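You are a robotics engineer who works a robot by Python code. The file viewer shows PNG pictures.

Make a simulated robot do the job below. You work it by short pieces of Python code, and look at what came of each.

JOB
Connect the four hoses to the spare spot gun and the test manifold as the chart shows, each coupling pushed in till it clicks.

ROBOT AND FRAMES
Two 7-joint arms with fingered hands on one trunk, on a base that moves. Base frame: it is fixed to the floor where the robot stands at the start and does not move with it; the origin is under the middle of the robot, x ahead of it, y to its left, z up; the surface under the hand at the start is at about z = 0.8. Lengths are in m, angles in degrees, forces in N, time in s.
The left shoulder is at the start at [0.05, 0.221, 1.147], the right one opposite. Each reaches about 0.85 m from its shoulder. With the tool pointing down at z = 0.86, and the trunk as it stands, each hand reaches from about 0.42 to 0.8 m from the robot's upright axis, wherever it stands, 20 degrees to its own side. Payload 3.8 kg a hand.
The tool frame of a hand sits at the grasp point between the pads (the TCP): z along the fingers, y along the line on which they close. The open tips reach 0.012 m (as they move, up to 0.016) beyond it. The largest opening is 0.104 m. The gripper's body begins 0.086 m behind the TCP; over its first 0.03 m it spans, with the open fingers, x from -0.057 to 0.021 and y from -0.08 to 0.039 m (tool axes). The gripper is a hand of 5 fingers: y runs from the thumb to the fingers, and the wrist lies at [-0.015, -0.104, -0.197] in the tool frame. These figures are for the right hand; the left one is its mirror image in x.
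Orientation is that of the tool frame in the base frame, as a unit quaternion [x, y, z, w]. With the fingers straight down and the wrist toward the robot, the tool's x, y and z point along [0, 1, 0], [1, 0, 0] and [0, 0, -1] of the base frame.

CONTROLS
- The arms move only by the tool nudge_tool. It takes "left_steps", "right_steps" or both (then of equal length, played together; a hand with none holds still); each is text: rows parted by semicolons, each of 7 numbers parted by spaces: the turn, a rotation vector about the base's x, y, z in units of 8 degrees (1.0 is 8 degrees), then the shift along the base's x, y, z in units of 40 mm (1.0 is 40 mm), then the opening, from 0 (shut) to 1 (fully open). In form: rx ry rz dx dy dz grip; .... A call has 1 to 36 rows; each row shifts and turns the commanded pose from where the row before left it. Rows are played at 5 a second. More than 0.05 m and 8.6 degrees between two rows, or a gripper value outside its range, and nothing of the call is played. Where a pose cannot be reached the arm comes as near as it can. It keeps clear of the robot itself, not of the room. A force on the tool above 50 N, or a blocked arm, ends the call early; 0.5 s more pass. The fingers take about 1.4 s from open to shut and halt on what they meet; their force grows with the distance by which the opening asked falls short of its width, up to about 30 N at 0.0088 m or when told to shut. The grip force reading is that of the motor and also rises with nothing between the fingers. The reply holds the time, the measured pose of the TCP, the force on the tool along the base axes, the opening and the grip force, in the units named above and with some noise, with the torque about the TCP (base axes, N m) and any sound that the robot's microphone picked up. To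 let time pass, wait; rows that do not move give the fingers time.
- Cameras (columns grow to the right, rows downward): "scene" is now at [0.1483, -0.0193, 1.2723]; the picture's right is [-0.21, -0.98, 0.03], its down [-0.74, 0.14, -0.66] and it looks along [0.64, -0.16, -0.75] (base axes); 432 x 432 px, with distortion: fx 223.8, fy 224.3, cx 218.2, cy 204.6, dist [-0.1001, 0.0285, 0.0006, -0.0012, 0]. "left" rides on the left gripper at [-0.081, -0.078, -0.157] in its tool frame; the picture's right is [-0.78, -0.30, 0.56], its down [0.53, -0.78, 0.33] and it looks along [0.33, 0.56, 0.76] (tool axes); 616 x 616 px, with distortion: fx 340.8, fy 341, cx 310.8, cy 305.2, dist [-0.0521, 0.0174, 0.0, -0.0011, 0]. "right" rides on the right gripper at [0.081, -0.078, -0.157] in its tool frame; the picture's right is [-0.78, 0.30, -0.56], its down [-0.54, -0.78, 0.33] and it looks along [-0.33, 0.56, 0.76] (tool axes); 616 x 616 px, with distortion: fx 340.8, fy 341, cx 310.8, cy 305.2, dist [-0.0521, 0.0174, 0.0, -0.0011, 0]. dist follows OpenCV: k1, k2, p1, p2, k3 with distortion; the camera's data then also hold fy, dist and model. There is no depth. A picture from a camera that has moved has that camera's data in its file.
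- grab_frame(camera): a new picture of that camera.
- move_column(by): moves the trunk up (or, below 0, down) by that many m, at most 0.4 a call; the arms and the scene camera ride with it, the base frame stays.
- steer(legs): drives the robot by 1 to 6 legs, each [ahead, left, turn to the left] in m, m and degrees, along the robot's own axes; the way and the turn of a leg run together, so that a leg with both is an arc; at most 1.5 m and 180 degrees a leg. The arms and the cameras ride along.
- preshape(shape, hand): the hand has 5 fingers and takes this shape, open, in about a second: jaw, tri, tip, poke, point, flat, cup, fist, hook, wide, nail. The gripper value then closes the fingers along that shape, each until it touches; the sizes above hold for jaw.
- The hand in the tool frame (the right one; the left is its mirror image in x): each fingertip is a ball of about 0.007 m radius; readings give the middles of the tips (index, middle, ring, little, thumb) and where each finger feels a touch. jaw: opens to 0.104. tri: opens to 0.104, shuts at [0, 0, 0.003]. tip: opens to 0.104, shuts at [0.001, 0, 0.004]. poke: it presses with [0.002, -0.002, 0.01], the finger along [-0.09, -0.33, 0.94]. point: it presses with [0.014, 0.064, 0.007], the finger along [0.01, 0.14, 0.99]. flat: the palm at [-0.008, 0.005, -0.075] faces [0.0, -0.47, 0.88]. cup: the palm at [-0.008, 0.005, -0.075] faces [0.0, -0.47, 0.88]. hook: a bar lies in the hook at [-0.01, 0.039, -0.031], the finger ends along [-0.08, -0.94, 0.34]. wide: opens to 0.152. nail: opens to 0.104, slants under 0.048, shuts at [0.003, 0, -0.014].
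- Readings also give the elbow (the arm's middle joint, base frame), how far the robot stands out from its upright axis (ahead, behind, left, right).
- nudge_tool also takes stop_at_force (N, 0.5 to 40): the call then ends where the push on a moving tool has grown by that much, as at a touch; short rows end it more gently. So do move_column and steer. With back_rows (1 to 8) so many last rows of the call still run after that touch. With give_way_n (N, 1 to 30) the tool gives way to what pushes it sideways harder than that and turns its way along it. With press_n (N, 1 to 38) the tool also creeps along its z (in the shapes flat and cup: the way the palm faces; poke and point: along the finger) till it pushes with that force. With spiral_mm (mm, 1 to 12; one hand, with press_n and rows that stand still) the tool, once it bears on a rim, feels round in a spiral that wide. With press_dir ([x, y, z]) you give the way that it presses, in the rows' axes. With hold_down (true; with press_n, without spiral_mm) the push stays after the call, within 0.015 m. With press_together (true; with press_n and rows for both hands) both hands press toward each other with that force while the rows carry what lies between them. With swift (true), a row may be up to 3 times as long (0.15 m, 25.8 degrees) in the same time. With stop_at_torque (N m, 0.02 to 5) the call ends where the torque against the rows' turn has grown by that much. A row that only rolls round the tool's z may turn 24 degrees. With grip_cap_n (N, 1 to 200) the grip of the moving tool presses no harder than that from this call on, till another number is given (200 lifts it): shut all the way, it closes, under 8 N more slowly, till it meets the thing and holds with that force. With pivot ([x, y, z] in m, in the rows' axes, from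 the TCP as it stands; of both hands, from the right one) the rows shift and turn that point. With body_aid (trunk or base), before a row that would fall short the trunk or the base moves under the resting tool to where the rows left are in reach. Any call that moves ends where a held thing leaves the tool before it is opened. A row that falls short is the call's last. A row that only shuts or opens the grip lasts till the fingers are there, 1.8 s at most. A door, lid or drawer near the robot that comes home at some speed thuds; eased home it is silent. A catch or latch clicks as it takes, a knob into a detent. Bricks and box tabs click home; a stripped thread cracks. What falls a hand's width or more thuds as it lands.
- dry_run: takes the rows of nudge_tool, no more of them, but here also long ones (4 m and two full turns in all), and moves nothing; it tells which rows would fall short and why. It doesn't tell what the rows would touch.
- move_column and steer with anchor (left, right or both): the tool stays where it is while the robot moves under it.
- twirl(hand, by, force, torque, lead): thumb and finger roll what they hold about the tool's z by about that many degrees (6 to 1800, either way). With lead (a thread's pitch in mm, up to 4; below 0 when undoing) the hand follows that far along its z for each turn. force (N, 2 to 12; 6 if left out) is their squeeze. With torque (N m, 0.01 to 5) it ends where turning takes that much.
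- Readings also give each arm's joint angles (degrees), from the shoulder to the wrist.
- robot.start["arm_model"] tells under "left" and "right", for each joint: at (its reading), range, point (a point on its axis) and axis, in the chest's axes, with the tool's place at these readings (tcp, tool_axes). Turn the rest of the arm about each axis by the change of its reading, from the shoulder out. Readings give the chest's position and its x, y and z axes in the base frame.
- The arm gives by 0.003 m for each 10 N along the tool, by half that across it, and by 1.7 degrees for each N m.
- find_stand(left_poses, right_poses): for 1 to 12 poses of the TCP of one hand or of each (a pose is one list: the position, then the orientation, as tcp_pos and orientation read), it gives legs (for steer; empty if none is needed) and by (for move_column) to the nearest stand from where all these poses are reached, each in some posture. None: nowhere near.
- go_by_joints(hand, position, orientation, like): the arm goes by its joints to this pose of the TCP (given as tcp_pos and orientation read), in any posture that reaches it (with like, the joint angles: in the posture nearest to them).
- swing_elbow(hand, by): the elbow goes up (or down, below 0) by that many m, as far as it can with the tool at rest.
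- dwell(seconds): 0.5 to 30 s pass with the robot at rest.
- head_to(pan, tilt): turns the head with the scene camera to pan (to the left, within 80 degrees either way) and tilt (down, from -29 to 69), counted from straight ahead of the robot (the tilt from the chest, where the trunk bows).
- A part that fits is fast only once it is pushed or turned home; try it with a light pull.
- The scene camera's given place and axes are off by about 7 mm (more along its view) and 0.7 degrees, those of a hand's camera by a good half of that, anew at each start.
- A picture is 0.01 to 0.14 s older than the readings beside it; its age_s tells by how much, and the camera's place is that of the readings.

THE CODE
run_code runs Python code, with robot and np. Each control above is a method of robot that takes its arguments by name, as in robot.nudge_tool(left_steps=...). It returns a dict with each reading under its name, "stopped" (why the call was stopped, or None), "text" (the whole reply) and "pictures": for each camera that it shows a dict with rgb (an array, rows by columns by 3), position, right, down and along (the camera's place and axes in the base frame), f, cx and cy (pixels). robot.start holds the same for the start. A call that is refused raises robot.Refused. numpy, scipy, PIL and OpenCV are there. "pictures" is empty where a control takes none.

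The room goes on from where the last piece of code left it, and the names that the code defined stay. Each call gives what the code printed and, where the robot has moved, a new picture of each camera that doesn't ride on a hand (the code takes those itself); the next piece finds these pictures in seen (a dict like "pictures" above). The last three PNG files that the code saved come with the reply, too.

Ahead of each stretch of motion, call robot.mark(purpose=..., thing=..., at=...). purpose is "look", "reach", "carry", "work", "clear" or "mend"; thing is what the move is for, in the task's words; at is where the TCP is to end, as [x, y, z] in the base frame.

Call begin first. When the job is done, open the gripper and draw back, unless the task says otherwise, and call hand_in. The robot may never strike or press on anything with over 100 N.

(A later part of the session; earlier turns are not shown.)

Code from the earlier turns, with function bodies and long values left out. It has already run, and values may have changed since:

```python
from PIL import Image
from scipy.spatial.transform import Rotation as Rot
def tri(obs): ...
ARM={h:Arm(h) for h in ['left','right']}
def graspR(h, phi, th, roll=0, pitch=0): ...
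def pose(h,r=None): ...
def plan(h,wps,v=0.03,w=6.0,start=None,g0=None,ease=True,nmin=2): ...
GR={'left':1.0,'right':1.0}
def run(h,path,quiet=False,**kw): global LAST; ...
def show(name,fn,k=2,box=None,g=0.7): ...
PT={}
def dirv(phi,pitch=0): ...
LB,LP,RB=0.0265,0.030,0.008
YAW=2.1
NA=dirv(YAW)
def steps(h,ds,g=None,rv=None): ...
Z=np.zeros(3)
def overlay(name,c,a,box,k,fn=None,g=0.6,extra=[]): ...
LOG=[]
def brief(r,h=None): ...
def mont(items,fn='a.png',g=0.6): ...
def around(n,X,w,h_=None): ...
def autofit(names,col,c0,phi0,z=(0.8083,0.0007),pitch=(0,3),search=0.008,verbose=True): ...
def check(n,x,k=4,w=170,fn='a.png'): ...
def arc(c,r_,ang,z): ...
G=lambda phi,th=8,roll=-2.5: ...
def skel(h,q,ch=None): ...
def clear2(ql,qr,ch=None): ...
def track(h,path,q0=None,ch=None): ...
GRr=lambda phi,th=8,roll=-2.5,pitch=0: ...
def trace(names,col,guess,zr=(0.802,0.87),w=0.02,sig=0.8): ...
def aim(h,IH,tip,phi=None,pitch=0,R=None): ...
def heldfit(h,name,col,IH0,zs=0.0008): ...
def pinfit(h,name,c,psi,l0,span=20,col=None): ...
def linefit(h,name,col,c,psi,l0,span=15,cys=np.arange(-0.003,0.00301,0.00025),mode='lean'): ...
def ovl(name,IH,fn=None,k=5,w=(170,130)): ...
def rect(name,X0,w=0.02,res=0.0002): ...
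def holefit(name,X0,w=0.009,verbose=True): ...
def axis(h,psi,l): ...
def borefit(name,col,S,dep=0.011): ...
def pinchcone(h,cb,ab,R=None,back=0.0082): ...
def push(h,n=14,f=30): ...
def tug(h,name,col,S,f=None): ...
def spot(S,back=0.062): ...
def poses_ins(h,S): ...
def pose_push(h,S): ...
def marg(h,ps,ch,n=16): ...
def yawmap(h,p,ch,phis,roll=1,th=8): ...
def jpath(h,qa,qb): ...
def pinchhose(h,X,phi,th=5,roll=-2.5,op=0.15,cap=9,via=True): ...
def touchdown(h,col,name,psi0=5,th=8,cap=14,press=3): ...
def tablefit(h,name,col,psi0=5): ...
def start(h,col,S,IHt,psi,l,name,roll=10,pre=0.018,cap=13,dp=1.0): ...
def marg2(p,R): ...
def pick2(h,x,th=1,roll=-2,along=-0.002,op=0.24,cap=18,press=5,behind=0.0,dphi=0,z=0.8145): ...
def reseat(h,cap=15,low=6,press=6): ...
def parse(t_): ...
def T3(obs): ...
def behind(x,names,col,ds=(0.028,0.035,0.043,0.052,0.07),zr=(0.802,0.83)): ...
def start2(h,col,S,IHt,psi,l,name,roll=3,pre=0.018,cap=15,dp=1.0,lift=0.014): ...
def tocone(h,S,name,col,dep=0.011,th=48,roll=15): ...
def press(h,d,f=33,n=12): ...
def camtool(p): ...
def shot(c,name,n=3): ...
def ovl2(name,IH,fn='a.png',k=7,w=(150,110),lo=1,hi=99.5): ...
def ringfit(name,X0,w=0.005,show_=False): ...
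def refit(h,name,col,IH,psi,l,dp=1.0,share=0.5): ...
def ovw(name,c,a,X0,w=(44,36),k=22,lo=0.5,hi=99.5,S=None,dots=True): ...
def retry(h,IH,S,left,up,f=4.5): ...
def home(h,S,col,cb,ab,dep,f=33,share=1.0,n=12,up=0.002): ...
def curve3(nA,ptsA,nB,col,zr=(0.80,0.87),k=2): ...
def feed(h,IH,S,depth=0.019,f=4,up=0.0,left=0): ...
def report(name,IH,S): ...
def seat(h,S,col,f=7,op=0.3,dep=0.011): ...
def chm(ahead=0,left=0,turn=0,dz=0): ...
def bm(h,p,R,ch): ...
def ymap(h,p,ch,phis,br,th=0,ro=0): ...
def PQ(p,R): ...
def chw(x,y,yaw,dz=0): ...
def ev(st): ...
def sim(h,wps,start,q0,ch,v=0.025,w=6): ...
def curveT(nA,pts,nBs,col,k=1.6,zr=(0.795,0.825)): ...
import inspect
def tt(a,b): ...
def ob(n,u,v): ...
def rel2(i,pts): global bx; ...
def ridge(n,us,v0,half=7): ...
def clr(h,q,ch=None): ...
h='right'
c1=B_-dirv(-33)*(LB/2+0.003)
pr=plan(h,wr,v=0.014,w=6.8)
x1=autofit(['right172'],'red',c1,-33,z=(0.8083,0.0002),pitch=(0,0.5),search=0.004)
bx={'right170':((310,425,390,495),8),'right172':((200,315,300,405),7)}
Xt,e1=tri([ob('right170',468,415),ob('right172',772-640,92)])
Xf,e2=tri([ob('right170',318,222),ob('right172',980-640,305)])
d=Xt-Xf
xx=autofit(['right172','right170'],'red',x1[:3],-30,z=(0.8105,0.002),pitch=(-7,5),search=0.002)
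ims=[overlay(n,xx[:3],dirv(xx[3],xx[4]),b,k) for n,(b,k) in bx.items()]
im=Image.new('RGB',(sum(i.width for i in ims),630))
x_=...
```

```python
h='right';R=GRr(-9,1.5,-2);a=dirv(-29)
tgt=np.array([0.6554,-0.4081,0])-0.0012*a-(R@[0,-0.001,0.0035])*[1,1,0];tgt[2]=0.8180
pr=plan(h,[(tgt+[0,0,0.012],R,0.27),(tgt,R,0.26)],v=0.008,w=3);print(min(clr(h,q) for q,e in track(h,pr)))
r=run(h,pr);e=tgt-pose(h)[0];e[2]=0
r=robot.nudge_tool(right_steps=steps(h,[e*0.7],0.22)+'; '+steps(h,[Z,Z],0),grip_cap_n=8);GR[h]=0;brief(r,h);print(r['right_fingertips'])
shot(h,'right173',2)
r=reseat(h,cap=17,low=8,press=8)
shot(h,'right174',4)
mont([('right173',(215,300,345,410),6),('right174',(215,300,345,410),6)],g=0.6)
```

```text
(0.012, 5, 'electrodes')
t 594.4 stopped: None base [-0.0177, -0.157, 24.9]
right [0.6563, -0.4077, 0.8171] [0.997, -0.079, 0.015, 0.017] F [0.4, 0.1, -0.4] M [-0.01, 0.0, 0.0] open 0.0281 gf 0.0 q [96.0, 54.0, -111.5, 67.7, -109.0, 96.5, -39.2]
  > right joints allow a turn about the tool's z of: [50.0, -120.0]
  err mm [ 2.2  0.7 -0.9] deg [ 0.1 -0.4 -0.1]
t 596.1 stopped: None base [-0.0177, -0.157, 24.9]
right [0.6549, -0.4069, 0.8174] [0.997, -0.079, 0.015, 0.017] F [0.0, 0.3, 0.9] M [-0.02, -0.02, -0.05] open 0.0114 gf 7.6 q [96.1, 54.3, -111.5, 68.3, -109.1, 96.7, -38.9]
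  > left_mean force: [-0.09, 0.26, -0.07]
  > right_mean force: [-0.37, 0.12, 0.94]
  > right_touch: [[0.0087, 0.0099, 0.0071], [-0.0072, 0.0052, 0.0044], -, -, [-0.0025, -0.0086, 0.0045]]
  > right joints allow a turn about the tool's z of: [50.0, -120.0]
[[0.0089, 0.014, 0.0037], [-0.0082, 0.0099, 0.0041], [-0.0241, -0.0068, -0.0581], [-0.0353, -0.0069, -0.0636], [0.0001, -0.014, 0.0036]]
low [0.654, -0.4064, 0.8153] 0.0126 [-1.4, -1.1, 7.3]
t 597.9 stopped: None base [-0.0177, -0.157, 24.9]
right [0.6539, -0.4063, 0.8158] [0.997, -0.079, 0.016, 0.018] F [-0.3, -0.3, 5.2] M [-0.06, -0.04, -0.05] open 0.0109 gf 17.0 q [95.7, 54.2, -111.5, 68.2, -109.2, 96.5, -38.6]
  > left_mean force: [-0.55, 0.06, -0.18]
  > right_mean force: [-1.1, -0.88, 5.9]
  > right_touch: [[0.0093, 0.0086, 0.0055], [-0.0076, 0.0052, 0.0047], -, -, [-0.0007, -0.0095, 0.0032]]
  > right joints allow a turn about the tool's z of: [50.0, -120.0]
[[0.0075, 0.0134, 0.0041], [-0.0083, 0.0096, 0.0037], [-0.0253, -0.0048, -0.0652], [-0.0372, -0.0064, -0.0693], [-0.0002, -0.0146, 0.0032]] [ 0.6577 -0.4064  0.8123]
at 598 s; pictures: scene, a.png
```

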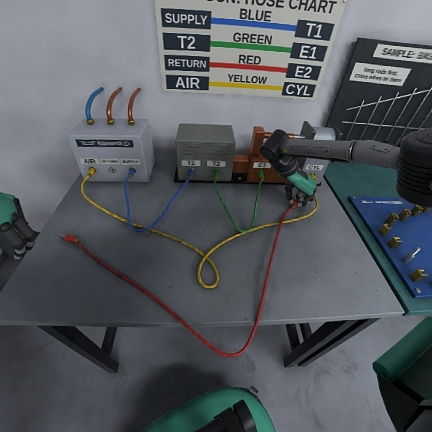

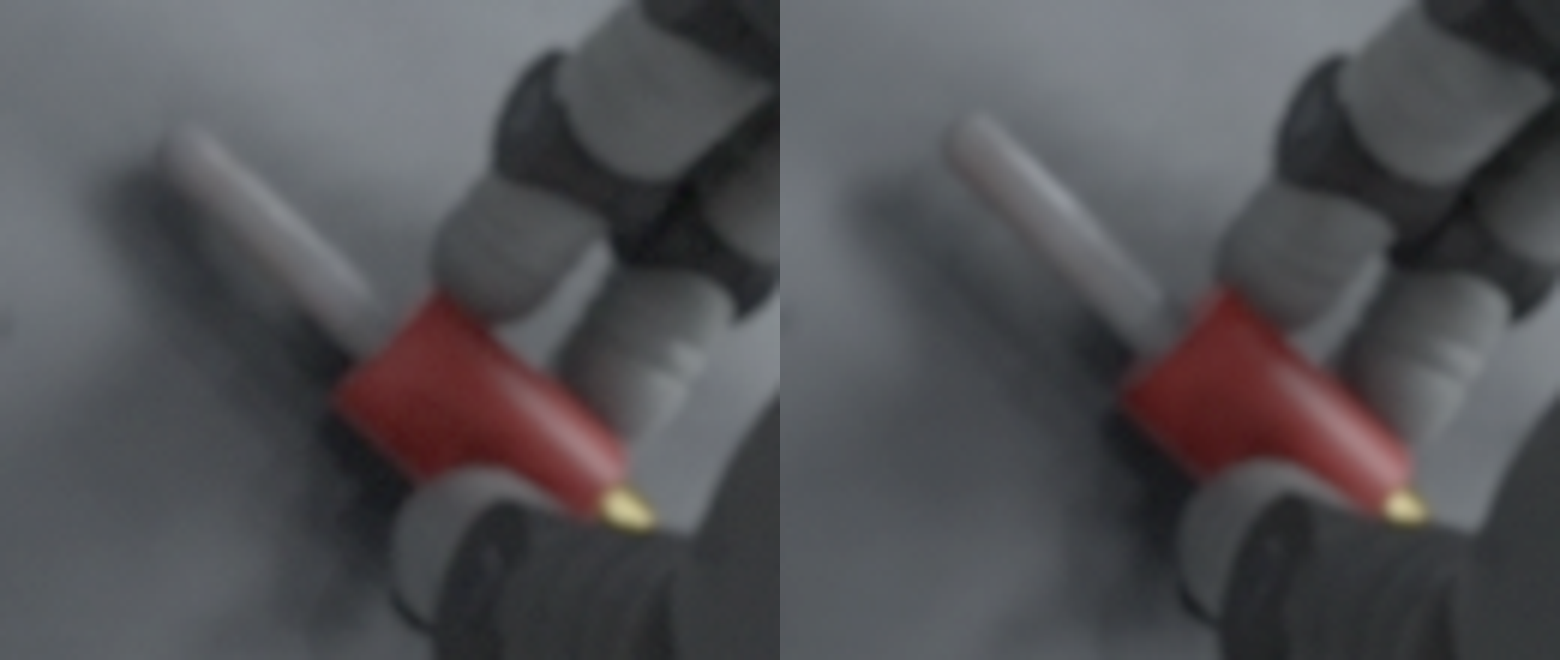

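```python
import re,ast
def fld(t,k):
    m=re.search(r'^'+re.escape(k)+r': (.*)$',t,re.M);return m.group(1) if m else None
for i,t in enumerate(LOG):
    try:
        p=ast.literal_eval(fld(t,'right_tcp_pos'));gf=float(fld(t,'right_grasp_force'));op=float(fld(t,'right_opening'))
    except Exception: continue
    if gf>5 and p[0]>0.55 and fld(t,'right_shape')=='tri' and (op>0.005 or p[2]>0.83):
        ft=ast.literal_eval(fld(t,'right_fingertips'));print(i,fld(t,'time_s'),p,gf,op,'y',[round(ft[k][1]*1e3,1) for k in (0,1,4)],'x',[round(ft[k][0]*1e3,1) for k in (0,1,4)],fld(t,'right_touch'))
```

```text
-0.0003, -0.0081, 0.0036]]
15 81.0 [0.5785, 0.1834, 0.9903] 13.2 0.0 y [4.7, 5.3, -5.7] x [9.2, -8.9, -0.2] None
36 162.5 [0.6236, 0.3069, 0.8116] 15.2 0.012 y [11.6, 11.3, -15.1] x [8.9, -8.3, -0.2] [[0.0084, 0.0056, 0.0044], [-0.0081, 0.0055, 0.003], -, -, [0.0018, -0.0122, 0.0036]]
37 166.6 [0.5952, -0.06, 0.915] 19.9 0.0097 y [11.6, 9.9, -13.9] x [8.9, -9.6, 1.4] [[0.0095, 0.0067, 0.0042], [-0.0085, 0.006, 0.0029], -, -, [0.0009, -0.0089, 0.0026]]
38 175.8 [0.6538, -0.2723, 0.9496] 12.6 0.0015 y [4.3, 1.9, -2.2] x [9.0, -9.3, 0.8] None
43 185.6 [0.6682, -0.125, 0.834] 9.2 0.0 y [6.0, 6.2, -10.3] x [9.4, -7.8, 1.1] None
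66 236.2 [0.6967, -0.4842, 0.8125] 10.1 0.0108 y [10.9, 9.6, -16.4] x [8.1, -8.8, 0.3] [[0.0089, 0.0058, 0.005], [-0.0084, 0.0043, 0.0054], -, -, [0.0007, -0.0111, 0.0036]]
67 237.3 [0.6976, -0.4856, 0.8127] 9.9 0.0108 y [10.9, 9.6, -15.7] x [8.1, -8.8, 1.4] [[0.0097, 0.0069, 0.0048], [-0.0084, 0.0036, 0.0034], -, -, [-0.0002, -0.0109, 0.0033]]
68 238.5 [0.6971, -0.483, 0.8129] 13.9 0.0099 y [11.2, 8.4, -15.2] x [8.5, -7.9, -0.1] [[0.0095, 0.0065, 0.0057], [-0.0095, 0.0055, 0.0062], -, -, [0.0, -0.0116, 0.0031]]
69 240.0 [0.7028, -0.4876, 0.8515] 13.8 0.0096 y [10.0, 8.4, -15.2] x [9.5, -7.9, -0.1] [[0.0088, 0.0059, 0.0046], [-0.0077, 0.004, 0.0038], -, -, [0.0001, -0.011, 0.0028]]
70 242.3 [0.7239, -0.4887, 0.8534] 14.5 0.0087 y [9.6, 8.4, -15.2] x [7.9, -7.9, -0.1] [[0.0087, 0.0051, 0.0053], [-0.0082, 0.0038, 0.0047], -, -, [0.0004, -0.0104, 0.0037]]
90 305.8 [0.6671, 0.0792, 0.8671] 9.5 0.0 y [3.7, 5.7, -13.0] x [8.8, -9.6, 0.8] None
96 321.2 [0.6515, -0.1571, 0.8135] 12.5 0.0124 y [14.2, 11.4, -13.2] x [8.4, -9.2, 1.3] [[0.0087, 0.0081, 0.0048], [-0.0092, 0.0064, 0.0031], -, -, [0.0001, -0.0077, 0.0049]]
97 322.1 [0.6519, -0.1562, 0.8146] 14.3 0.0109 y [12.7, 11.4, -13.6] x [8.8, -9.2, 0.4] [[0.0095, 0.008, 0.0049], [-0.0094, 0.0068, 0.0042], -, -, [0.0003, -0.0073, 0.0033]]
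98 323.3 [0.6523, -0.1575, 0.8134] 9.4 0.0123 y [12.7, 11.4, -14.4] x [8.8, -9.2, -0.2] [[0.0097, 0.0081, 0.0049], [-0.0081, 0.0063, 0.0045], -, -, [0.0001, -0.0077, 0.0038]]
103 338.5 [0.5744, -0.1817, 0.8121] 18.2 0.0106 y [11.3, 11.6, -12.8] x [9.5, -8.5, 0.7] [[0.0086, 0.0067, 0.0047], [-0.0087, 0.008, 0.0041], -, -, [0.0004, -0.01, 0.0039]]
104 341.8 [0.6296, -0.1568, 0.8138] 18.7 0.0089 y [12.1, 10.7, -12.8] x [7.9, -10.5, 0.7] [[0.0083, 0.008, 0.005], [-0.0092, 0.0062, 0.0043], -, -, [0.0013, -0.0096, 0.0049]]
105 343.0 [0.6297, -0.1563, 0.8138] 19.0 0.0082 y [11.5, 9.9, -13.5] x [7.7, -7.3, 0.3] [[0.0078, 0.0065, 0.0045], [-0.0085, 0.0054, 0.0049], -, -, [0.0001, -0.0088, 0.0036]]
106 345.2 [0.6298, -0.1559, 0.8124] 15.4 0.0106 y [10.6, 11.0, -14.3] x [9.3, -9.3, -0.2] [[0.009, 0.0072, 0.0041], [-0.0092, 0.0063, 0.004], -, -, [-0.0002, -0.0095, 0.0033]]
107 346.8 [0.6725, -0.158, 0.8528] 15.4 0.0091 y [10.6, 11.0, -13.0] x [9.3, -9.3, -1.1] [[0.0094, 0.0063, 0.0052], [-0.0085, 0.0057, 0.0063], -, -, [-0.0002, -0.0078, 0.0036]]
108 348.7 [0.6831, -0.1581, 0.8519] 8.9 0.0001 y [5.0, 5.1, -5.6] x [9.2, -8.9, -0.3] None
111 365.6 [0.5723, -0.1087, 1.0391] 9.7 0.0002 y [4.6, 4.1, -12.3] x [9.7, -8.2, 2.1] None
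115 380.8 [0.6362, -0.2935, 0.8109] 14.5 0.0125 y [11.6, 13.2, -13.2] x [9.2, -7.7, 0.5] [[0.0092, 0.0072, 0.0044], [-0.0093, 0.0081, 0.003], -, -, [0.0011, -0.0103, 0.0047]]
116 382.6 [0.6895, -0.3043, 0.8494] 14.6 0.0116 y [11.6, 13.2, -13.2] x [9.2, -7.7, 0.5] [[0.0094, 0.0068, 0.0043], [-0.0083, 0.0076, 0.0049], -, -, [0.0005, -0.0084, 0.0029]]
117 384.8 [0.7172, -0.3049, 0.8501] 15.1 0.0117 y [11.5, 13.2, -13.1] x [8.6, -7.7, -1.5] [[0.0072, 0.0072, 0.0028], [-0.0088, 0.009, 0.0036], -, -, [-0.0002, -0.0082, 0.0026]]
128 409.7 [0.7145, -0.2168, 0.8109] 16.8 0.0187 y [14.5, 14.7, -10.0] x [8.1, -9.1, 0.6] [[0.0084, 0.0095, 0.0036], [-0.0097, 0.01, 0.002], -, -, [0.0011, -0.0072, 0.0025]]
129 412.4 [0.7181, -0.2146, 0.8115] 16.7 0.0176 y [13.6, 14.2, -11.4] x [8.4, -8.9, -0.6] [[0.0078, 0.0098, 0.0029], [-0.0095, 0.0094, 0.0023], -, -, [0.0004, -0.0078, 0.0048]]
130 415.1 [0.6308, -0.1568, 0.8115] 17.5 0.017 y [13.6, 16.4, -9.6] x [8.4, -8.9, -2.6] [[0.0078, 0.0085, 0.0034], [-0.0096, 0.0115, 0.0044], -, -, [-0.0009, -0.0057, 0.0027]]
131 417.2 [0.6305, -0.1578, 0.8116] 16.6 0.015 y [14.4, 14.3, -10.3] x [8.3, -7.5, -1.0] [[0.0085, 0.0093, 0.0025], [-0.0093, 0.0109, 0.0045], -, -, [-0.0002, -0.0065, 0.0037]]
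132 419.6 [0.6301, -0.1565, 0.8116] 17.0 0.0157 y [14.1, 14.6, -10.3] x [7.9, -9.3, -1.0] [[0.0075, 0.0087, 0.0032], [-0.0088, 0.0097, 0.002], -, -, [0.0003, -0.0084, 0.0044]]
133 420.9 [0.6673, -0.1551, 0.8485] 16.8 0.0156 y [14.1, 13.9, -10.3] x [7.9, -8.7, -1.0] [[0.0073, 0.0091, 0.003], [-0.0085, 0.0098, 0.0032], -, -, [-0.0002, -0.0067, 0.002]]
134 423.3 [0.7019, -0.1535, 0.8502] 16.9 0.0152 y [14.1, 13.9, -10.3] x [7.9, -8.7, -1.0] [[0.0076, 0.0094, 0.0034], [-0.0091, 0.0097, 0.0028], -, -, [-0.0001, -0.0061, 0.0016]]
135 424.7 [0.7024, -0.1531, 0.8507] 17.2 0.0153 y [12.6, 13.9, -10.3] x [8.0, -8.7, -1.0] [[0.008, 0.0089, 0.0025], [-0.0094, 0.0099, 0.0037], -, -, [-0.0015, -0.0064, 0.0024]]
136 426.5 [0.7118, -0.1538, 0.8526] 17.3 0.0138 y [12.6, 15.1, -12.4] x [8.0, -7.9, -2.4] [[0.0074, 0.0082, 0.0033], [-0.0079, 0.0103, 0.0038], -, -, [-0.001, -0.0077, 0.0015]]
147 451.4 [0.5853, 0.1711, 0.8865] 9.7 0.0001 y [0.7, 4.7, -7.7] x [7.5, -10.4, -0.9] None
148 452.8 [0.5723, 0.1792, 0.8341] 9.7 0.0001 y [-1.5, 4.7, -7.7] x [7.6, -10.4, -0.9] None
151 458.2 [0.5856, 0.1709, 0.8864] 10.2 0.0 y [4.6, 6.8, -10.1] x [9.6, -7.8, 0.8] None
152 462.0 [0.6291, 0.0496, 1.0847] 10.4 0.0 y [6.1, 6.8, -10.1] x [9.8, -7.8, 0.8] None
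157 484.3 [0.6162, -0.0733, 0.812] 15.8 0.0125 y [12.6, 12.7, -11.8] x [8.1, -9.5, 0.0] [[0.0079, 0.0095, 0.0045], [-0.0093, 0.0093, 0.0029], -, -, [0.0011, -0.0083, 0.0038]]
158 486.1 [0.6653, -0.0764, 0.8522] 15.9 0.0129 y [12.6, 12.7, -12.5] x [8.1, -7.7, 0.5] [[0.0079, 0.0094, 0.0033], [-0.0074, 0.0079, 0.0028], -, -, [0.0, -0.0069, 0.0022]]
159 489.1 [0.7097, -0.0738, 0.8535] 16.2 0.0111 y [13.3, 12.7, -12.5] x [8.7, -7.7, 0.5] [[0.0085, 0.0093, 0.0044], [-0.0078, 0.0093, 0.0039], -, -, [0.0008, -0.0069, 0.0027]]
160 490.4 [0.715, -0.0731, 0.854] 16.0 0.0128 y [13.1, 13.2, -12.1] x [8.5, -9.2, 0.8] [[0.0083, 0.0081, 0.0039], [-0.0087, 0.0081, 0.0033], -, -, [0.0012, -0.0067, 0.0035]]
170 510.8 [0.6823, 0.0069, 0.8118] 18.8 0.0183 y [15.6, 13.8, -12.0] x [9.2, -10.0, 0.3] [[0.009, 0.0118, 0.0036], [-0.0092, 0.0089, 0.0027], -, -, [0.0005, -0.007, 0.0032]]
171 513.4 [0.6265, 0.1102, 0.8135] 17.8 0.0169 y [13.9, 13.7, -10.7] x [9.3, -10.2, -0.9] [[0.0089, 0.0089, 0.0032], [-0.0097, 0.0109, 0.0028], -, -, [-0.0007, -0.0062, 0.0022]]
172 516.5 [0.626, 0.1115, 0.812] 17.8 0.0157 y [14.4, 14.4, -10.9] x [8.1, -9.3, 0.5] [[0.0081, 0.0089, 0.004], [-0.0097, 0.0099, 0.0038], -, -, [-0.0005, -0.0055, 0.0034]]
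173 518.0 [0.6591, 0.115, 0.8525] 17.4 0.0149 y [13.3, 14.4, -10.9] x [7.4, -9.3, 1.2] [[0.0082, 0.0095, 0.0038], [-0.0095, 0.0089, 0.0033], -, -, [0.0011, -0.0061, 0.0038]]
174 521.6 [0.7014, 0.1146, 0.8493] 17.9 0.0128 y [13.1, 11.8, -11.2] x [9.7, -10.0, -1.4] [[0.0092, 0.0074, 0.0048], [-0.0097, 0.0088, 0.006], -, -, [0.0003, -0.006, 0.0038]]
175 523.2 [0.7058, 0.1164, 0.8561] 18.1 0.0125 y [13.2, 11.4, -10.6] x [7.9, -9.1, 0.2] [[0.0083, 0.008, 0.0052], [-0.0091, 0.0079, 0.0057], -, -, [-0.0003, -0.0058, 0.0039]]
176 524.7 [0.7063, 0.1164, 0.8554] 18.0 0.0122 y [13.2, 12.0, -9.7] x [7.9, -7.9, -0.6] [[0.0084, 0.0084, 0.0046], [-0.0064, 0.0088, 0.0061], -, -, [0.0003, -0.0062, 0.0042]]
199 582.8 [0.6234, -0.3793, 0.838] 11.8 0.0 y [5.5, 4.9, -9.2] x [8.0, -9.9, -2.9] None
203 596.1 [0.6549, -0.4069, 0.8174] 7.6 0.0114 y [14.0, 9.9, -14.0] x [8.9, -8.2, 0.1] [[0.0087, 0.0099, 0.0071], [-0.0072, 0.0052, 0.0044], -, -, [-0.0025, -0.0086, 0.0045]]
204 597.9 [0.6539, -0.4063, 0.8158] 17.0 0.0109 y [13.4, 9.6, -14.6] x [7.5, -8.3, -0.2] [[0.0093, 0.0086, 0.0055], [-0.0076, 0.0052, 0.0047], -, -, [-0.0007, -0.0095, 0.0032]]
at 598 s; pictures: none, as the robot has not moved
```

```python
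tp,tR=pose(h);R=GRr(9,1,-2);p=np.array([0.652,-0.382,0.8172])
robot.mark(purpose='carry',thing='first red coupling to E2',at=p.tolist())
r=run(h,plan(h,[(tp+[0,0.002,0.0022],tR,0),(p,R,0)],v=0.006,w=3.5),grip_cap_n=17);print(r['right_fingertips'])
r=reseat(h,cap=17,low=3.5,press=8)
shot(h,'right175',4)
mont([('right174',(215,300,345,410),6),('right175',(215,300,345,410),6)],g=0.6);print(pose(h)[0])
```

```text
t 599.7 stopped: None base [-0.0177, -0.157, 24.9]
right [0.6527, -0.3827, 0.8176] [0.997, 0.079, 0.008, 0.016] F [0.4, -1.6, 4.3] M [-0.02, -0.05, -0.07] open 0.0106 gf 16.8 q [97.9, 57.1, -113.0, 78.7, -116.1, 92.0, -47.5]
  > right_touch: [[0.0102, 0.0083, 0.0059], [-0.0093, 0.0046, 0.0046], -, -, [-0.0027, -0.0078, 0.0043]]
  > right joints allow a turn about the tool's z of: [60.0, -100.0]
  err mm [ 0.7 -0.7  0.4] deg [0.1 0.2 0. ]
[[0.0075, 0.0134, 0.0041], [-0.01, 0.0086, 0.0042], [-0.0253, -0.0048, -0.0652], [-0.0372, -0.0064, -0.0693], [-0.0001, -0.0144, 0.0016]]
low [0.6533, -0.3815, 0.8153] 0.0109 [-2.7, -1.5, 6.8]
t 601.9 stopped: None base [-0.0177, -0.1569, 24.9]
right [0.6531, -0.3811, 0.8155] [0.997, 0.079, 0.009, 0.016] F [0.1, -1.4, 5.8] M [-0.03, -0.01, -0.06] open 0.0097 gf 17.1 q [97.7, 57.1, -113.0, 78.7, -116.2, 91.8, -47.3]
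  > left_mean force: [0.0, 0.04, -0.13]
  > right_mean force: [-0.93, -1.27, 5.96]
  > right_touch: [[0.0096, 0.0095, 0.0053], [-0.0079, 0.0047, 0.0042], -, -, [-0.0005, -0.0085, 0.0039]]
  > right joints allow a turn about the tool's z of: [60.0, -100.0]
[[0.0096, 0.0126, 0.004], [-0.0099, 0.009, 0.0038], [-0.0247, -0.004, -0.0645], [-0.0371, -0.0064, -0.0694], [0.0004, -0.0134, 0.0034]] [ 0.658  -0.38    0.8119]
[ 0.6523 -0.3815  0.8156]
at 602 s; pictures: scene, a.png
```

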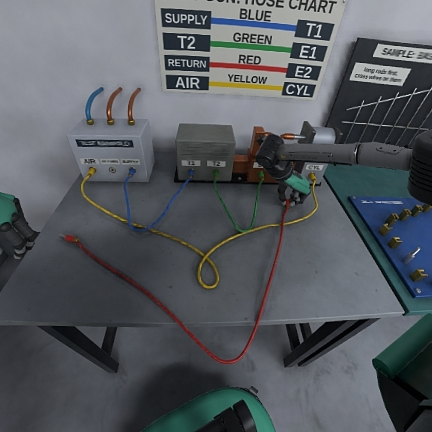

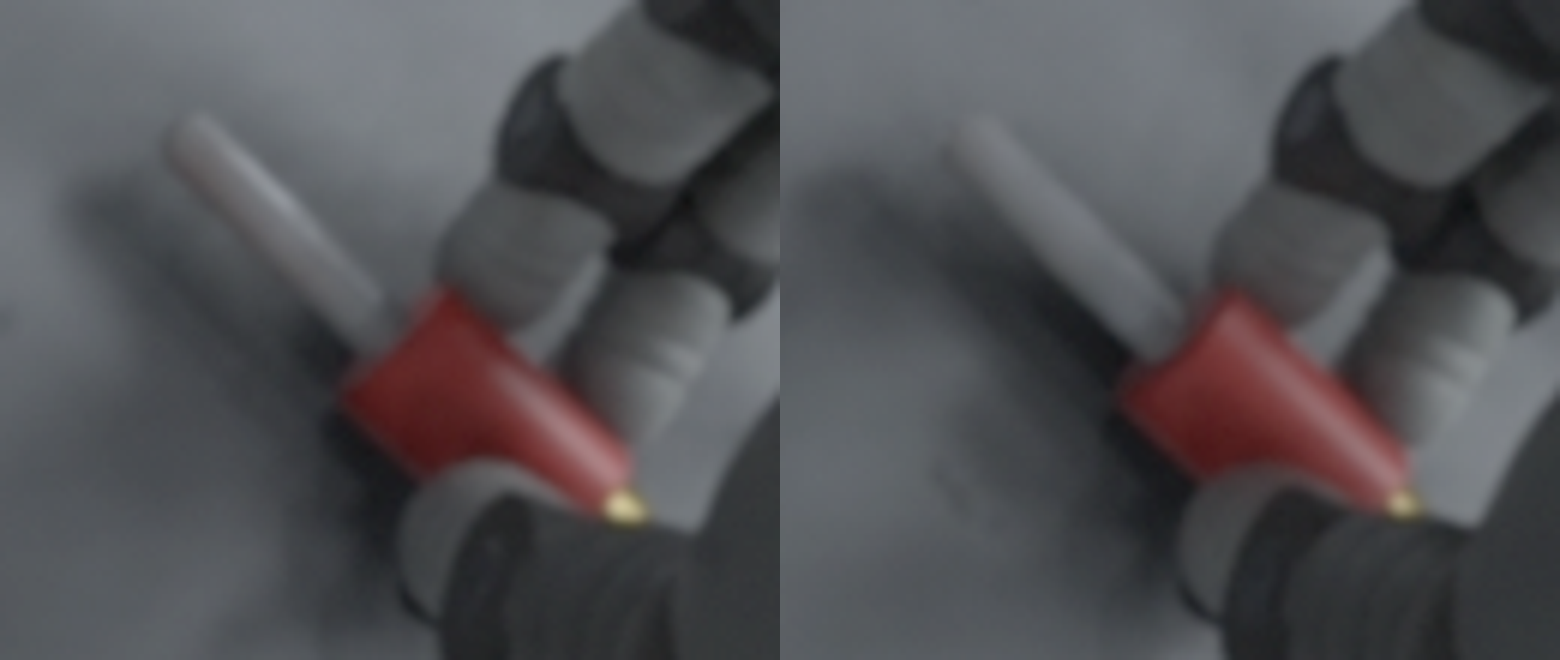

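```python
robot.mark(purpose='mend',thing='first red coupling, deeper grip',at=[0.6523,-0.3815,0.812])
r=robot.nudge_tool(right_steps=steps(h,[[0,0,-0.001],[0,0,-0.0015],Z],0.128));GR[h]=0.128;brief(r,h);print(r['right_fingertips'])
shot(h,'right176',1)
r=robot.nudge_tool(right_steps=steps(h,[Z,Z],0),grip_cap_n=17,press_n=5,press_dir=[0,0,-1]);GR[h]=0;brief(r,h);print(r['right_fingertips'])
shot(h,'right177',4)
mont([('right175',(215,300,325,410),5),('right176',(215,300,325,410),5),('right177',(215,300,325,410),5)],g=0.6);print(pose(h)[0])
```

```text
t 603.0 stopped: None base [-0.0177, -0.157, 24.9]
right [0.6523, -0.3821, 0.8128] [0.997, 0.081, 0.008, 0.015] F [-1.1, -0.9, 4.3] M [0.04, -0.01, -0.02] open 0.013 gf 0.2 q [97.4, 57.0, -113.0, 78.4, -116.2, 91.4, -47.4]
  > right_touch: [[0.0099, 0.0098, 0.0052], [-0.0073, 0.0049, 0.0036], -, -, [0.0015, -0.0151, 0.009]]
  > right joints allow a turn about the tool's z of: [60.0, -100.0]
[[0.0077, 0.0161, 0.0037], [-0.0086, 0.0103, 0.0041], [-0.0247, -0.004, -0.0648], [-0.0371, -0.0064, -0.0694], [0.0004, -0.015, 0.0032]]
t 604.1 stopped: None base [-0.0177, -0.157, 24.9]
right [0.6536, -0.3801, 0.8116] [0.997, 0.081, 0.009, 0.015] F [0.8, -0.6, 4.5] M [0.05, -0.02, -0.02] open 0.0117 gf 16.9 q [97.3, 56.9, -113.0, 78.3, -116.2, 91.3, -47.3]
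  > left_mean force: [-0.2, 0.07, 0.4]
  > right_mean force: [-0.2, -0.2, 4.58]
  > right_touch: [[0.0083, 0.0095, 0.0036], [-0.0085, 0.0057, 0.0037], -, -, [-0.0014, -0.0091, 0.004]]
  > right joints allow a turn about the tool's z of: [60.0, -100.0]
[[0.0087, 0.0141, 0.0043], [-0.0108, 0.0096, 0.0031], [-0.0251, -0.006, -0.0641], [-0.0362, -0.0069, -0.0696], [-0.0001, -0.014, 0.0031]]
[ 0.6528 -0.3816  0.8117]
at 604 s; pictures: scene, a.png
```

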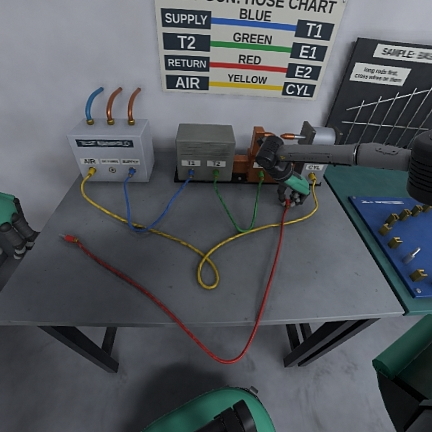

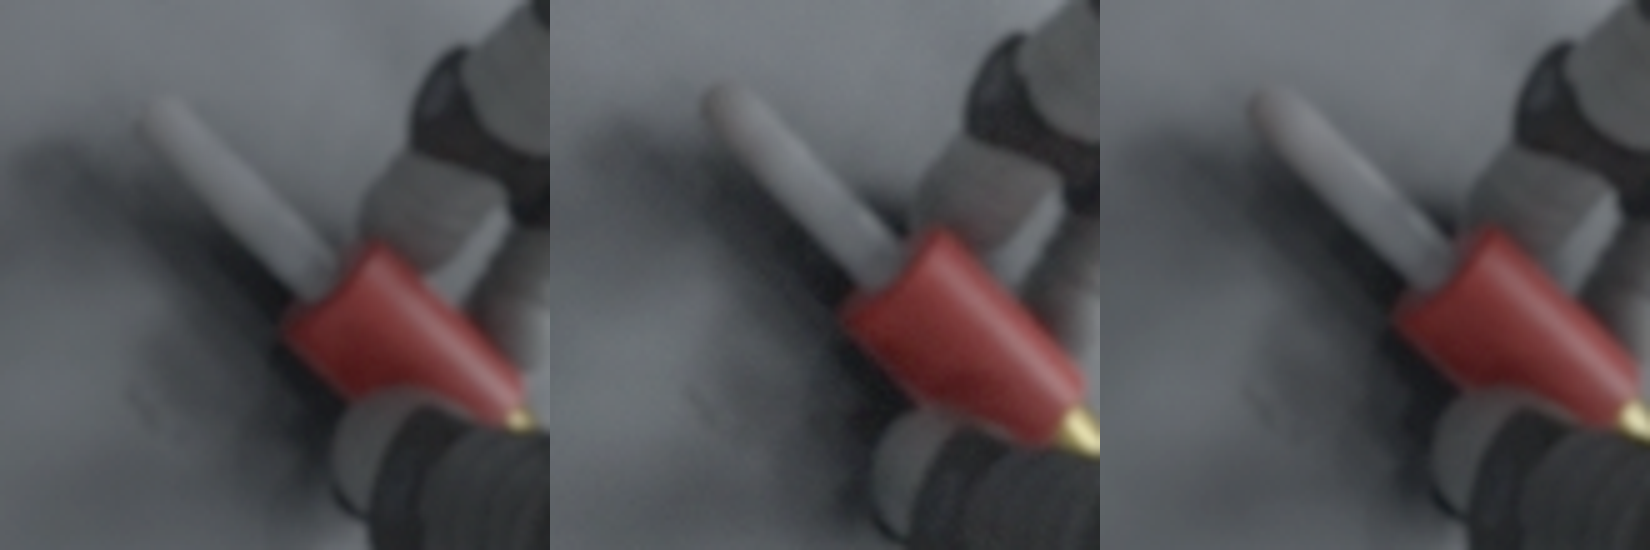

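```python
IHt,psi,l=tablefit(h,'right177','red',13)
ovl2('right177',IHt,'a.png')
IHa,psa,la=tablefit(h,'right175','red',13)
print(PT['E2'],PT['E1'],PT['CYL'],PT['RETURN'],PT['SUPPLY'],PT['AIR'])
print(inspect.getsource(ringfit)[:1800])
```

```text
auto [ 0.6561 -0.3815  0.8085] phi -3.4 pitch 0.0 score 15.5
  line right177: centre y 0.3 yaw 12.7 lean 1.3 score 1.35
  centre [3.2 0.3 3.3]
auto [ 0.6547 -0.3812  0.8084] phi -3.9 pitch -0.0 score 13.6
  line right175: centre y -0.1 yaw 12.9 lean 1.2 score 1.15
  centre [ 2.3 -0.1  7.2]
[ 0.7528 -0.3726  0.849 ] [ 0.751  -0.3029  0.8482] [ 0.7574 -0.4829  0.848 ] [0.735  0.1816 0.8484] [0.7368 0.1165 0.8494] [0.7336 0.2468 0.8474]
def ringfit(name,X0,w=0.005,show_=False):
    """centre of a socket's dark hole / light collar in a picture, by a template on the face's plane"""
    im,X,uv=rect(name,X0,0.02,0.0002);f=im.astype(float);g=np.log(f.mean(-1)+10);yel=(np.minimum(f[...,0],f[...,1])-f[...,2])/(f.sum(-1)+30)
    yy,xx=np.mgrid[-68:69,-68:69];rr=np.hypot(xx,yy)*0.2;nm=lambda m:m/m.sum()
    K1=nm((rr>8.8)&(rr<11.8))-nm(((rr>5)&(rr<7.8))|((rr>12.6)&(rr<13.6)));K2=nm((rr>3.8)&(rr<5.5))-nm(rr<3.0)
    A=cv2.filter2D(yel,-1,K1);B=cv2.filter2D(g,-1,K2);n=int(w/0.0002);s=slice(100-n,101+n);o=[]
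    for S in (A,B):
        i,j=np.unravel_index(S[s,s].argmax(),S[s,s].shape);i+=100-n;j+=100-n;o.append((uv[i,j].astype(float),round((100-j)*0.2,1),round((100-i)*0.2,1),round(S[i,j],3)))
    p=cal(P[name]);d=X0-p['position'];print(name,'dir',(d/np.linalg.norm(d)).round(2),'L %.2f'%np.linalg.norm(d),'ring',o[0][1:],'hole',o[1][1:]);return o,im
at 604 s; pictures: a.png
```

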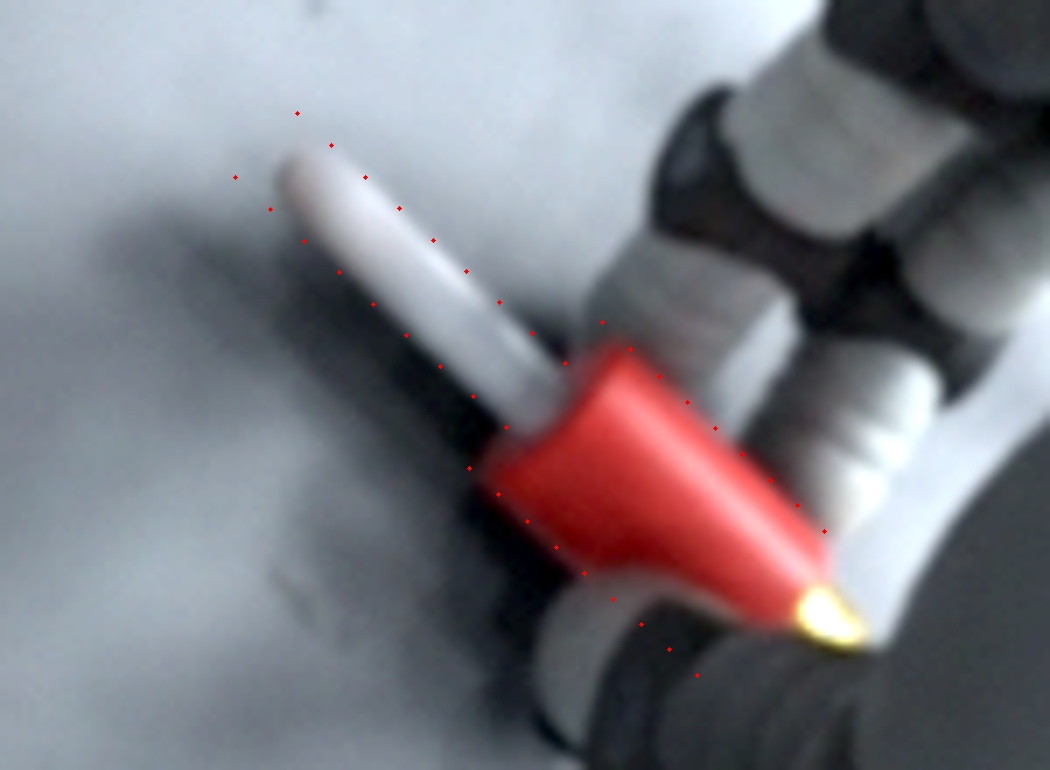

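```python
IHt=(IHt[0]-IHt[1]*0.0022,axis(h,psi,l))
PT['E2']=np.array([0.7535,-0.3733,0.8493]);S='E2'
tp,tR=pose(h)
for roll in (10,13,16):
    p,R=aim(h,(IHt[0],axis(h,psi,l-1)),PT[S]-NA*0.016,R=Rot.from_rotvec(NA*np.radians(roll)).as_matrix()@tR)
    pth=plan(h,[(tp+[0,0,0.016]+(p-tp)*[0.12,0.12,0],tR,0),(p,R,0)],v=0.014,w=5)+[(p+NA*s_,R,0) for s_ in (0.01,0.02,0.03,0.036)]
    tq=track(h,pth);print(roll,p.round(4),[clr(h,q) for q,e in tq],min(int(ARM[h].margin(q[None])[0]) for q,e in tq))
for n in ('right172','right174','right177','right40','left170'):
    try: ringfit(n,PT['E2'])
    except Exception as e: print(n,e)
```

```text
10 [ 0.6933 -0.3764  0.8524] [(0.033, 5, 'arm'), (0.032, 5, 'arm'), (0.03, 5, 'arm'), (0.03, 5, 'arm'), (0.03, 5, 'arm'), (0.03, 5, 'arm'), (0.03, 5, 'arm'), (0.026, 5, 'arm'), (0.017, 4, 'Eblock'), (0.007, 4, 'Eblock'), (0.001, 4, 'Eblock')] 22
13 [ 0.6933 -0.3766  0.8524] [(0.033, 5, 'arm'), (0.032, 5, 'arm'), (0.03, 5, 'arm'), (0.03, 5, 'arm'), (0.031, 5, 'arm'), (0.033, 5, 'arm'), (0.034, 5, 'arm'), (0.027, 4, 'Eblock'), (0.017, 4, 'Eblock'), (0.007, 4, 'Eblock'), (0.001, 4, 'Eblock')] 22
16 [ 0.6933 -0.3767  0.8523] [(0.033, 5, 'arm'), (0.032, 5, 'arm'), (0.03, 5, 'arm'), (0.031, 5, 'arm'), (0.034, 5, 'arm'), (0.037, 5, 'arm'), (0.037, 4, 'Eblock'), (0.027, 4, 'Eblock'), (0.017, 4, 'Eblock'), (0.007, 4, 'Eblock'), (0.001, 4, 'Eblock')] 22
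right172 dir [ 0.13 -0.2  -0.97] L 0.17 ring (np.float64(-1.2), np.float64(-5.0), np.float64(0.025)) hole (np.float64(4.6), np.float64(2.2), np.float64(0.267))
right174 dir [ 0.07 -0.28 -0.96] L 0.13 ring (np.float64(-0.6), np.float64(2.2), np.float64(0.004)) hole (np.float64(-2.0), np.float64(-5.0), np.float64(0.107))
right177 dir [ 0.22 -0.57 -0.79] L 0.16 ring (np.float64(-1.8), np.float64(-2.4), np.float64(0.049)) hole (np.float64(5.0), np.float64(5.0), np.float64(0.26))
right40 dir [ 0.47 -0.31 -0.83] L 0.44 ring (np.float64(1.0), np.float64(-1.2), np.float64(0.022)) hole (np.float64(0.4), np.float64(-2.4), np.float64(0.217))
left170 dir [ 0.56 -0.78 -0.28] L 0.84 ring (np.float64(1.8), np.float64(-1.4), np.float64(0.016)) hole (np.float64(0.8), np.float64(-0.2), np.float64(0.184))
at 604 s; pictures: none, as the robot has not moved
```

```python
IH=start2(h,'red',S,IHt,psi,l,'right178',roll=12,pre=0.016,cap=17,lift=0.016)
if IH is not None:
    im1=ovl2('right178a',IH,None,5,(170,130));im2=ovl2('right178b',IH,None,5,(170,130))
    im=Image.new('RGB',(im1.width*2,im1.height));im.paste(im1,(0,0));im.paste(im2,(im1.width,0));im.save('a.png')
```

```text
t 605.8 stopped: None base [-0.0177, -0.157, 24.9]
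right [0.6945, -0.3771, 0.8492] [0.988, 0.126, 0.01, -0.089] F [0.6, -0.1, 1.1] M [0.01, 0.02, -0.04] open 0.0117 gf 17.0 q [99.9, 59.3, -107.8, 71.6, -110.0, 84.3, -62.6]
  > right_touch: [[0.0088, 0.0092, 0.0038], [-0.0086, 0.0048, 0.0046], -, -, [-0.0011, -0.0086, 0.0039]]
  > right joints allow a turn about the tool's z of: [40.0, -90.0]
  err mm [ 1.2 -0.6 -3.2] deg [-0.1  0.1 -0.2]
[[0.0079, 0.0135, 0.0039], [-0.0108, 0.0096, 0.0031], [-0.0243, -0.0037, -0.0647], [-0.0367, -0.007, -0.0697], [-0.0001, -0.014, 0.0031]] [[0.0088, 0.0092, 0.0038], [-0.0086, 0.0048, 0.0046], None, None, [-0.0011, -0.0086, 0.0039]]
  line right178a: centre y -1.4 yaw 12.7 lean 3.8 score 0.94
  -> lean 2.3 yaw 11.9
tip vs socket: along -15.4 left 1.1 up -4.4  yaw 0.9 pitch -1.9
t 608.8 stopped: stopped in row 9 (right hand): the force on the tool changed by as much as was asked; the commanded pose now lies on the row's line, as far along as the tool got base [-0.0176, -0.157, 24.9]
right [0.7195, -0.3772, 0.8529] [0.989, 0.119, 0.025, -0.085] F [-0.6, -0.8, 0.4] M [-0.01, 0.05, -0.02] open 0.011 gf 16.7 q [98.9, 55.3, -107.0, 64.1, -109.9, 82.6, -64.4]
  > right_touch: [[0.0083, 0.0089, 0.0052], [-0.0089, 0.0049, 0.0051], -, -, [-0.0014, -0.0085, 0.0044]]
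  > right joints allow a turn about the tool's z of: [30.0, -90.0]
  > stopped in row 9 (right hand): the force on the tool changed by as much as was asked; the commanded pose now lies on the row's line, as far along as the tool got
  EXTRA {'stopped in row 9 (right hand)': "the force on the tool changed by as much as was asked; the commanded pose now lies on the row's line, as far along as the tool got"}
  err mm [-5.9 -0.7  0.7] deg [-0.3  0.2 -0.1]
tip vs socket: along 10.0 left -0.5 up 0.6  yaw -0.1 pitch -0.2
[[0.0079, 0.0135, 0.0039], [-0.0103, 0.0092, 0.0033], [-0.0243, -0.0037, -0.0647], [-0.0367, -0.007, -0.0697], [-0.0002, -0.0132, 0.0029]]
at 609 s; pictures: scene, a.png
```

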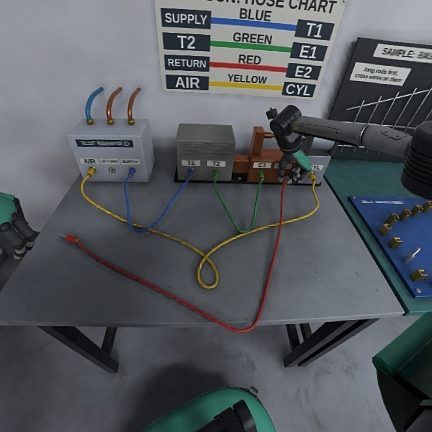

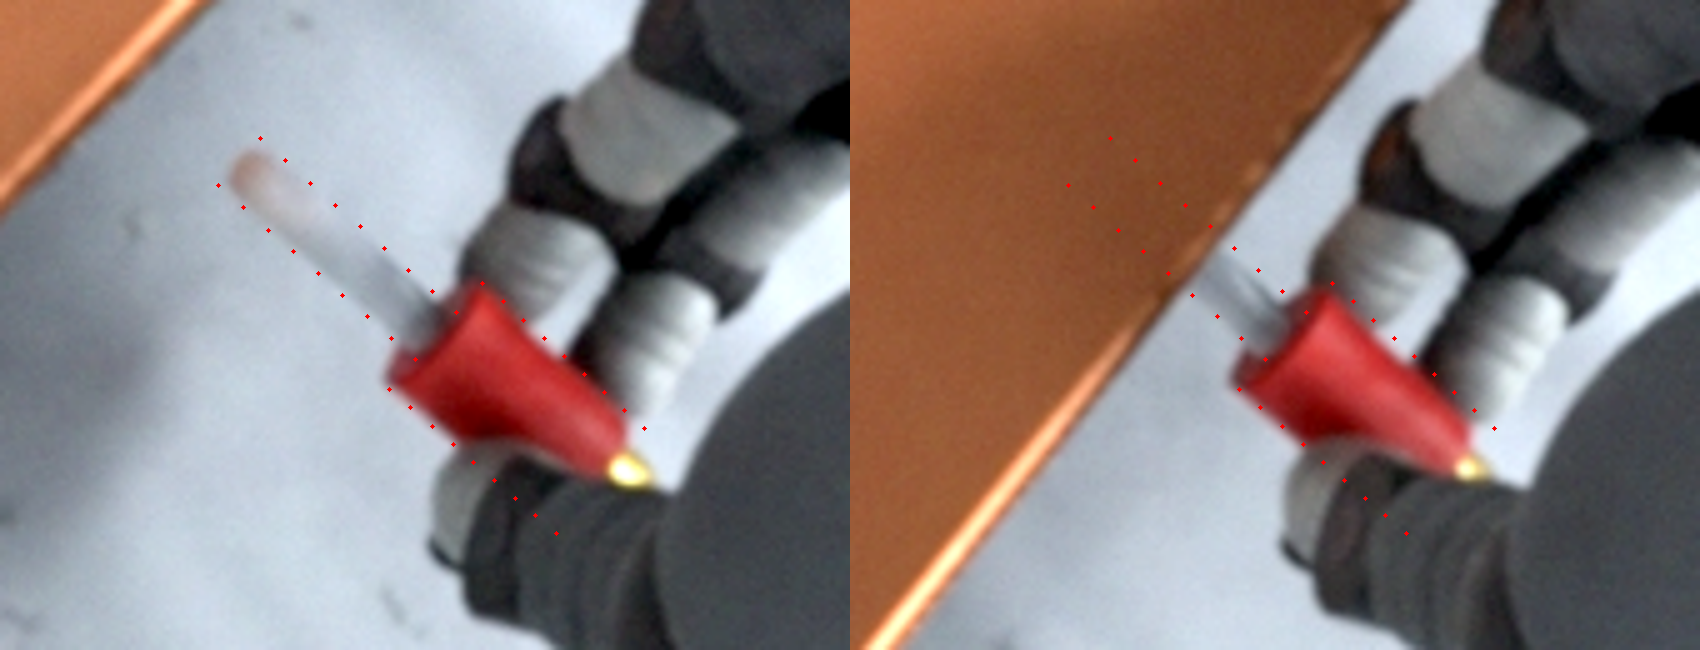

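```python
def tocone2(h,S,name,col,dep=0.011,th=48,roll=15,up=0.014,back=0.004):
    R=graspR(h,YAW,th,roll);X=PT[S]-NA*(LP+LB+0.0082-dep);p=X-R@np.array([0,0,0.0035]);tp,tR=pose(h)
    robot.mark(purpose='reach',thing=col+' hose coupling at '+S+', by its cone',at=p.tolist())
    pth=plan(h,[(p-NA*back+[0,0,up],R,0.3)],v=0.01,w=6.5);tq=track(h,pth);print('margins',[int(ARM[h].margin(q[None])[0]) for q,e in tq],max(e for q,e in tq))
    r=run(h,pth)
    r=robot.preshape(shape='tip',hand=h);GR[h]=1;brief(r,h)
    shot(h,name,2);cb,ab,d=borefit(name,col,S,dep);overlay(name,cb,ab,around(name,cb+ab*0.01,190,150),5,'a.png');return cb,ab,d
Rc=graspR(h,YAW,48,15);pc=PT[S]-NA*(LP+LB+0.0082-0.013)
tq=track(h,plan(h,[(pc,Rc,0.3),(pc+NA*0.03,Rc,0.3)],v=0.01,w=6.5));print([int(ARM[h].margin(q[None])[0]) for q,e in tq],tq[-1][0].round())
dep=seat(h,S,'red',dep=0.011)
cb,ab,dep=tocone2(h,S,'right179','red',dep)
show('right179','b.png',1.6)
```

```text
[32, 33, 34, 36, 37, 38, 33, 27, 20, 17, 18, 18, 19, 20] [  94.   68. -110.   91. -144.   70.    0.]
t 609.8 stopped: stopped in row 3 (right hand): the force on the tool changed by as much as was asked; the commanded pose now lies on the row's line, as far along as the tool got base [-0.0176, -0.157, 24.9]
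right [0.7204, -0.3769, 0.853] [0.989, 0.119, 0.026, -0.084] F [-1.6, -1.2, 0.2] M [0.03, 0.02, -0.07] open 0.0103 gf 17.3 q [98.7, 54.9, -106.8, 63.3, -109.9, 82.6, -64.6]
  > right_touch: [[0.0093, 0.0082, 0.0042], [-0.0088, 0.0054, 0.0049], -, -, [-0.0021, -0.0089, 0.0038]]
  > right joints allow a turn about the tool's z of: [30.0, -90.0]
  > stopped in row 3 (right hand): the force on the tool changed by as much as was asked; the commanded pose now lies on the row's line, as far along as the tool got
  EXTRA {'stopped in row 3 (right hand)': "the force on the tool changed by as much as was asked; the commanded pose now lies on the row's line, as far along as the tool got"}
adv 1.2
t 611.3 stopped: None base [-0.0177, -0.1569, 24.9]
right [0.7214, -0.3754, 0.853] [0.989, 0.12, 0.027, -0.084] F [-0.3, 0.4, 0.1] M [0.03, 0.02, -0.01] open 0.0318 gf 0.1 q [98.7, 54.8, -106.8, 63.5, -109.9, 82.5, -64.6]
  > left_mean force: [-0.08, -0.12, -0.06]
  > right_mean force: [-1.07, -0.71, 0.64]
  > right joints allow a turn about the tool's z of: [30.0, -90.0]
margins [32, 33, 34, 36, 38, 35, 29, 24, 21, 18] 3.015714660400979e-09
t 613.7 stopped: None base [-0.0177, -0.157, 24.9]
right [0.6944, -0.3782, 0.8676] [0.905, -0.036, 0.403, -0.129] F [0.1, -1.0, 0.3] M [-0.02, -0.03, 0.01] open 0.0319 gf 0.0 q [93.9, 75.1, -107.7, 102.9, -146.4, 74.9, 1.0]
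  > right joints allow a turn about the tool's z of: [300.0, -20.0]
  err mm [-0.1 -2.1  2. ] deg [ 0.2 -0.3  0.1]
t 614.6 stopped: None base [-0.0177, -0.157, 24.9]
right [0.6941, -0.3779, 0.8668] [0.906, -0.036, 0.401, -0.129] F [0.1, 0.2, -0.8] M [-0.04, 0.01, 0.0] open 0.0987 gf 0.0 q [93.9, 75.1, -107.6, 103.1, -146.2, 75.0, 0.9]
bore E2: depth 8.9 mm yaw -1.2 pitch 4.2 score 16.7
at 615 s; pictures: scene, a.png, b.png
```

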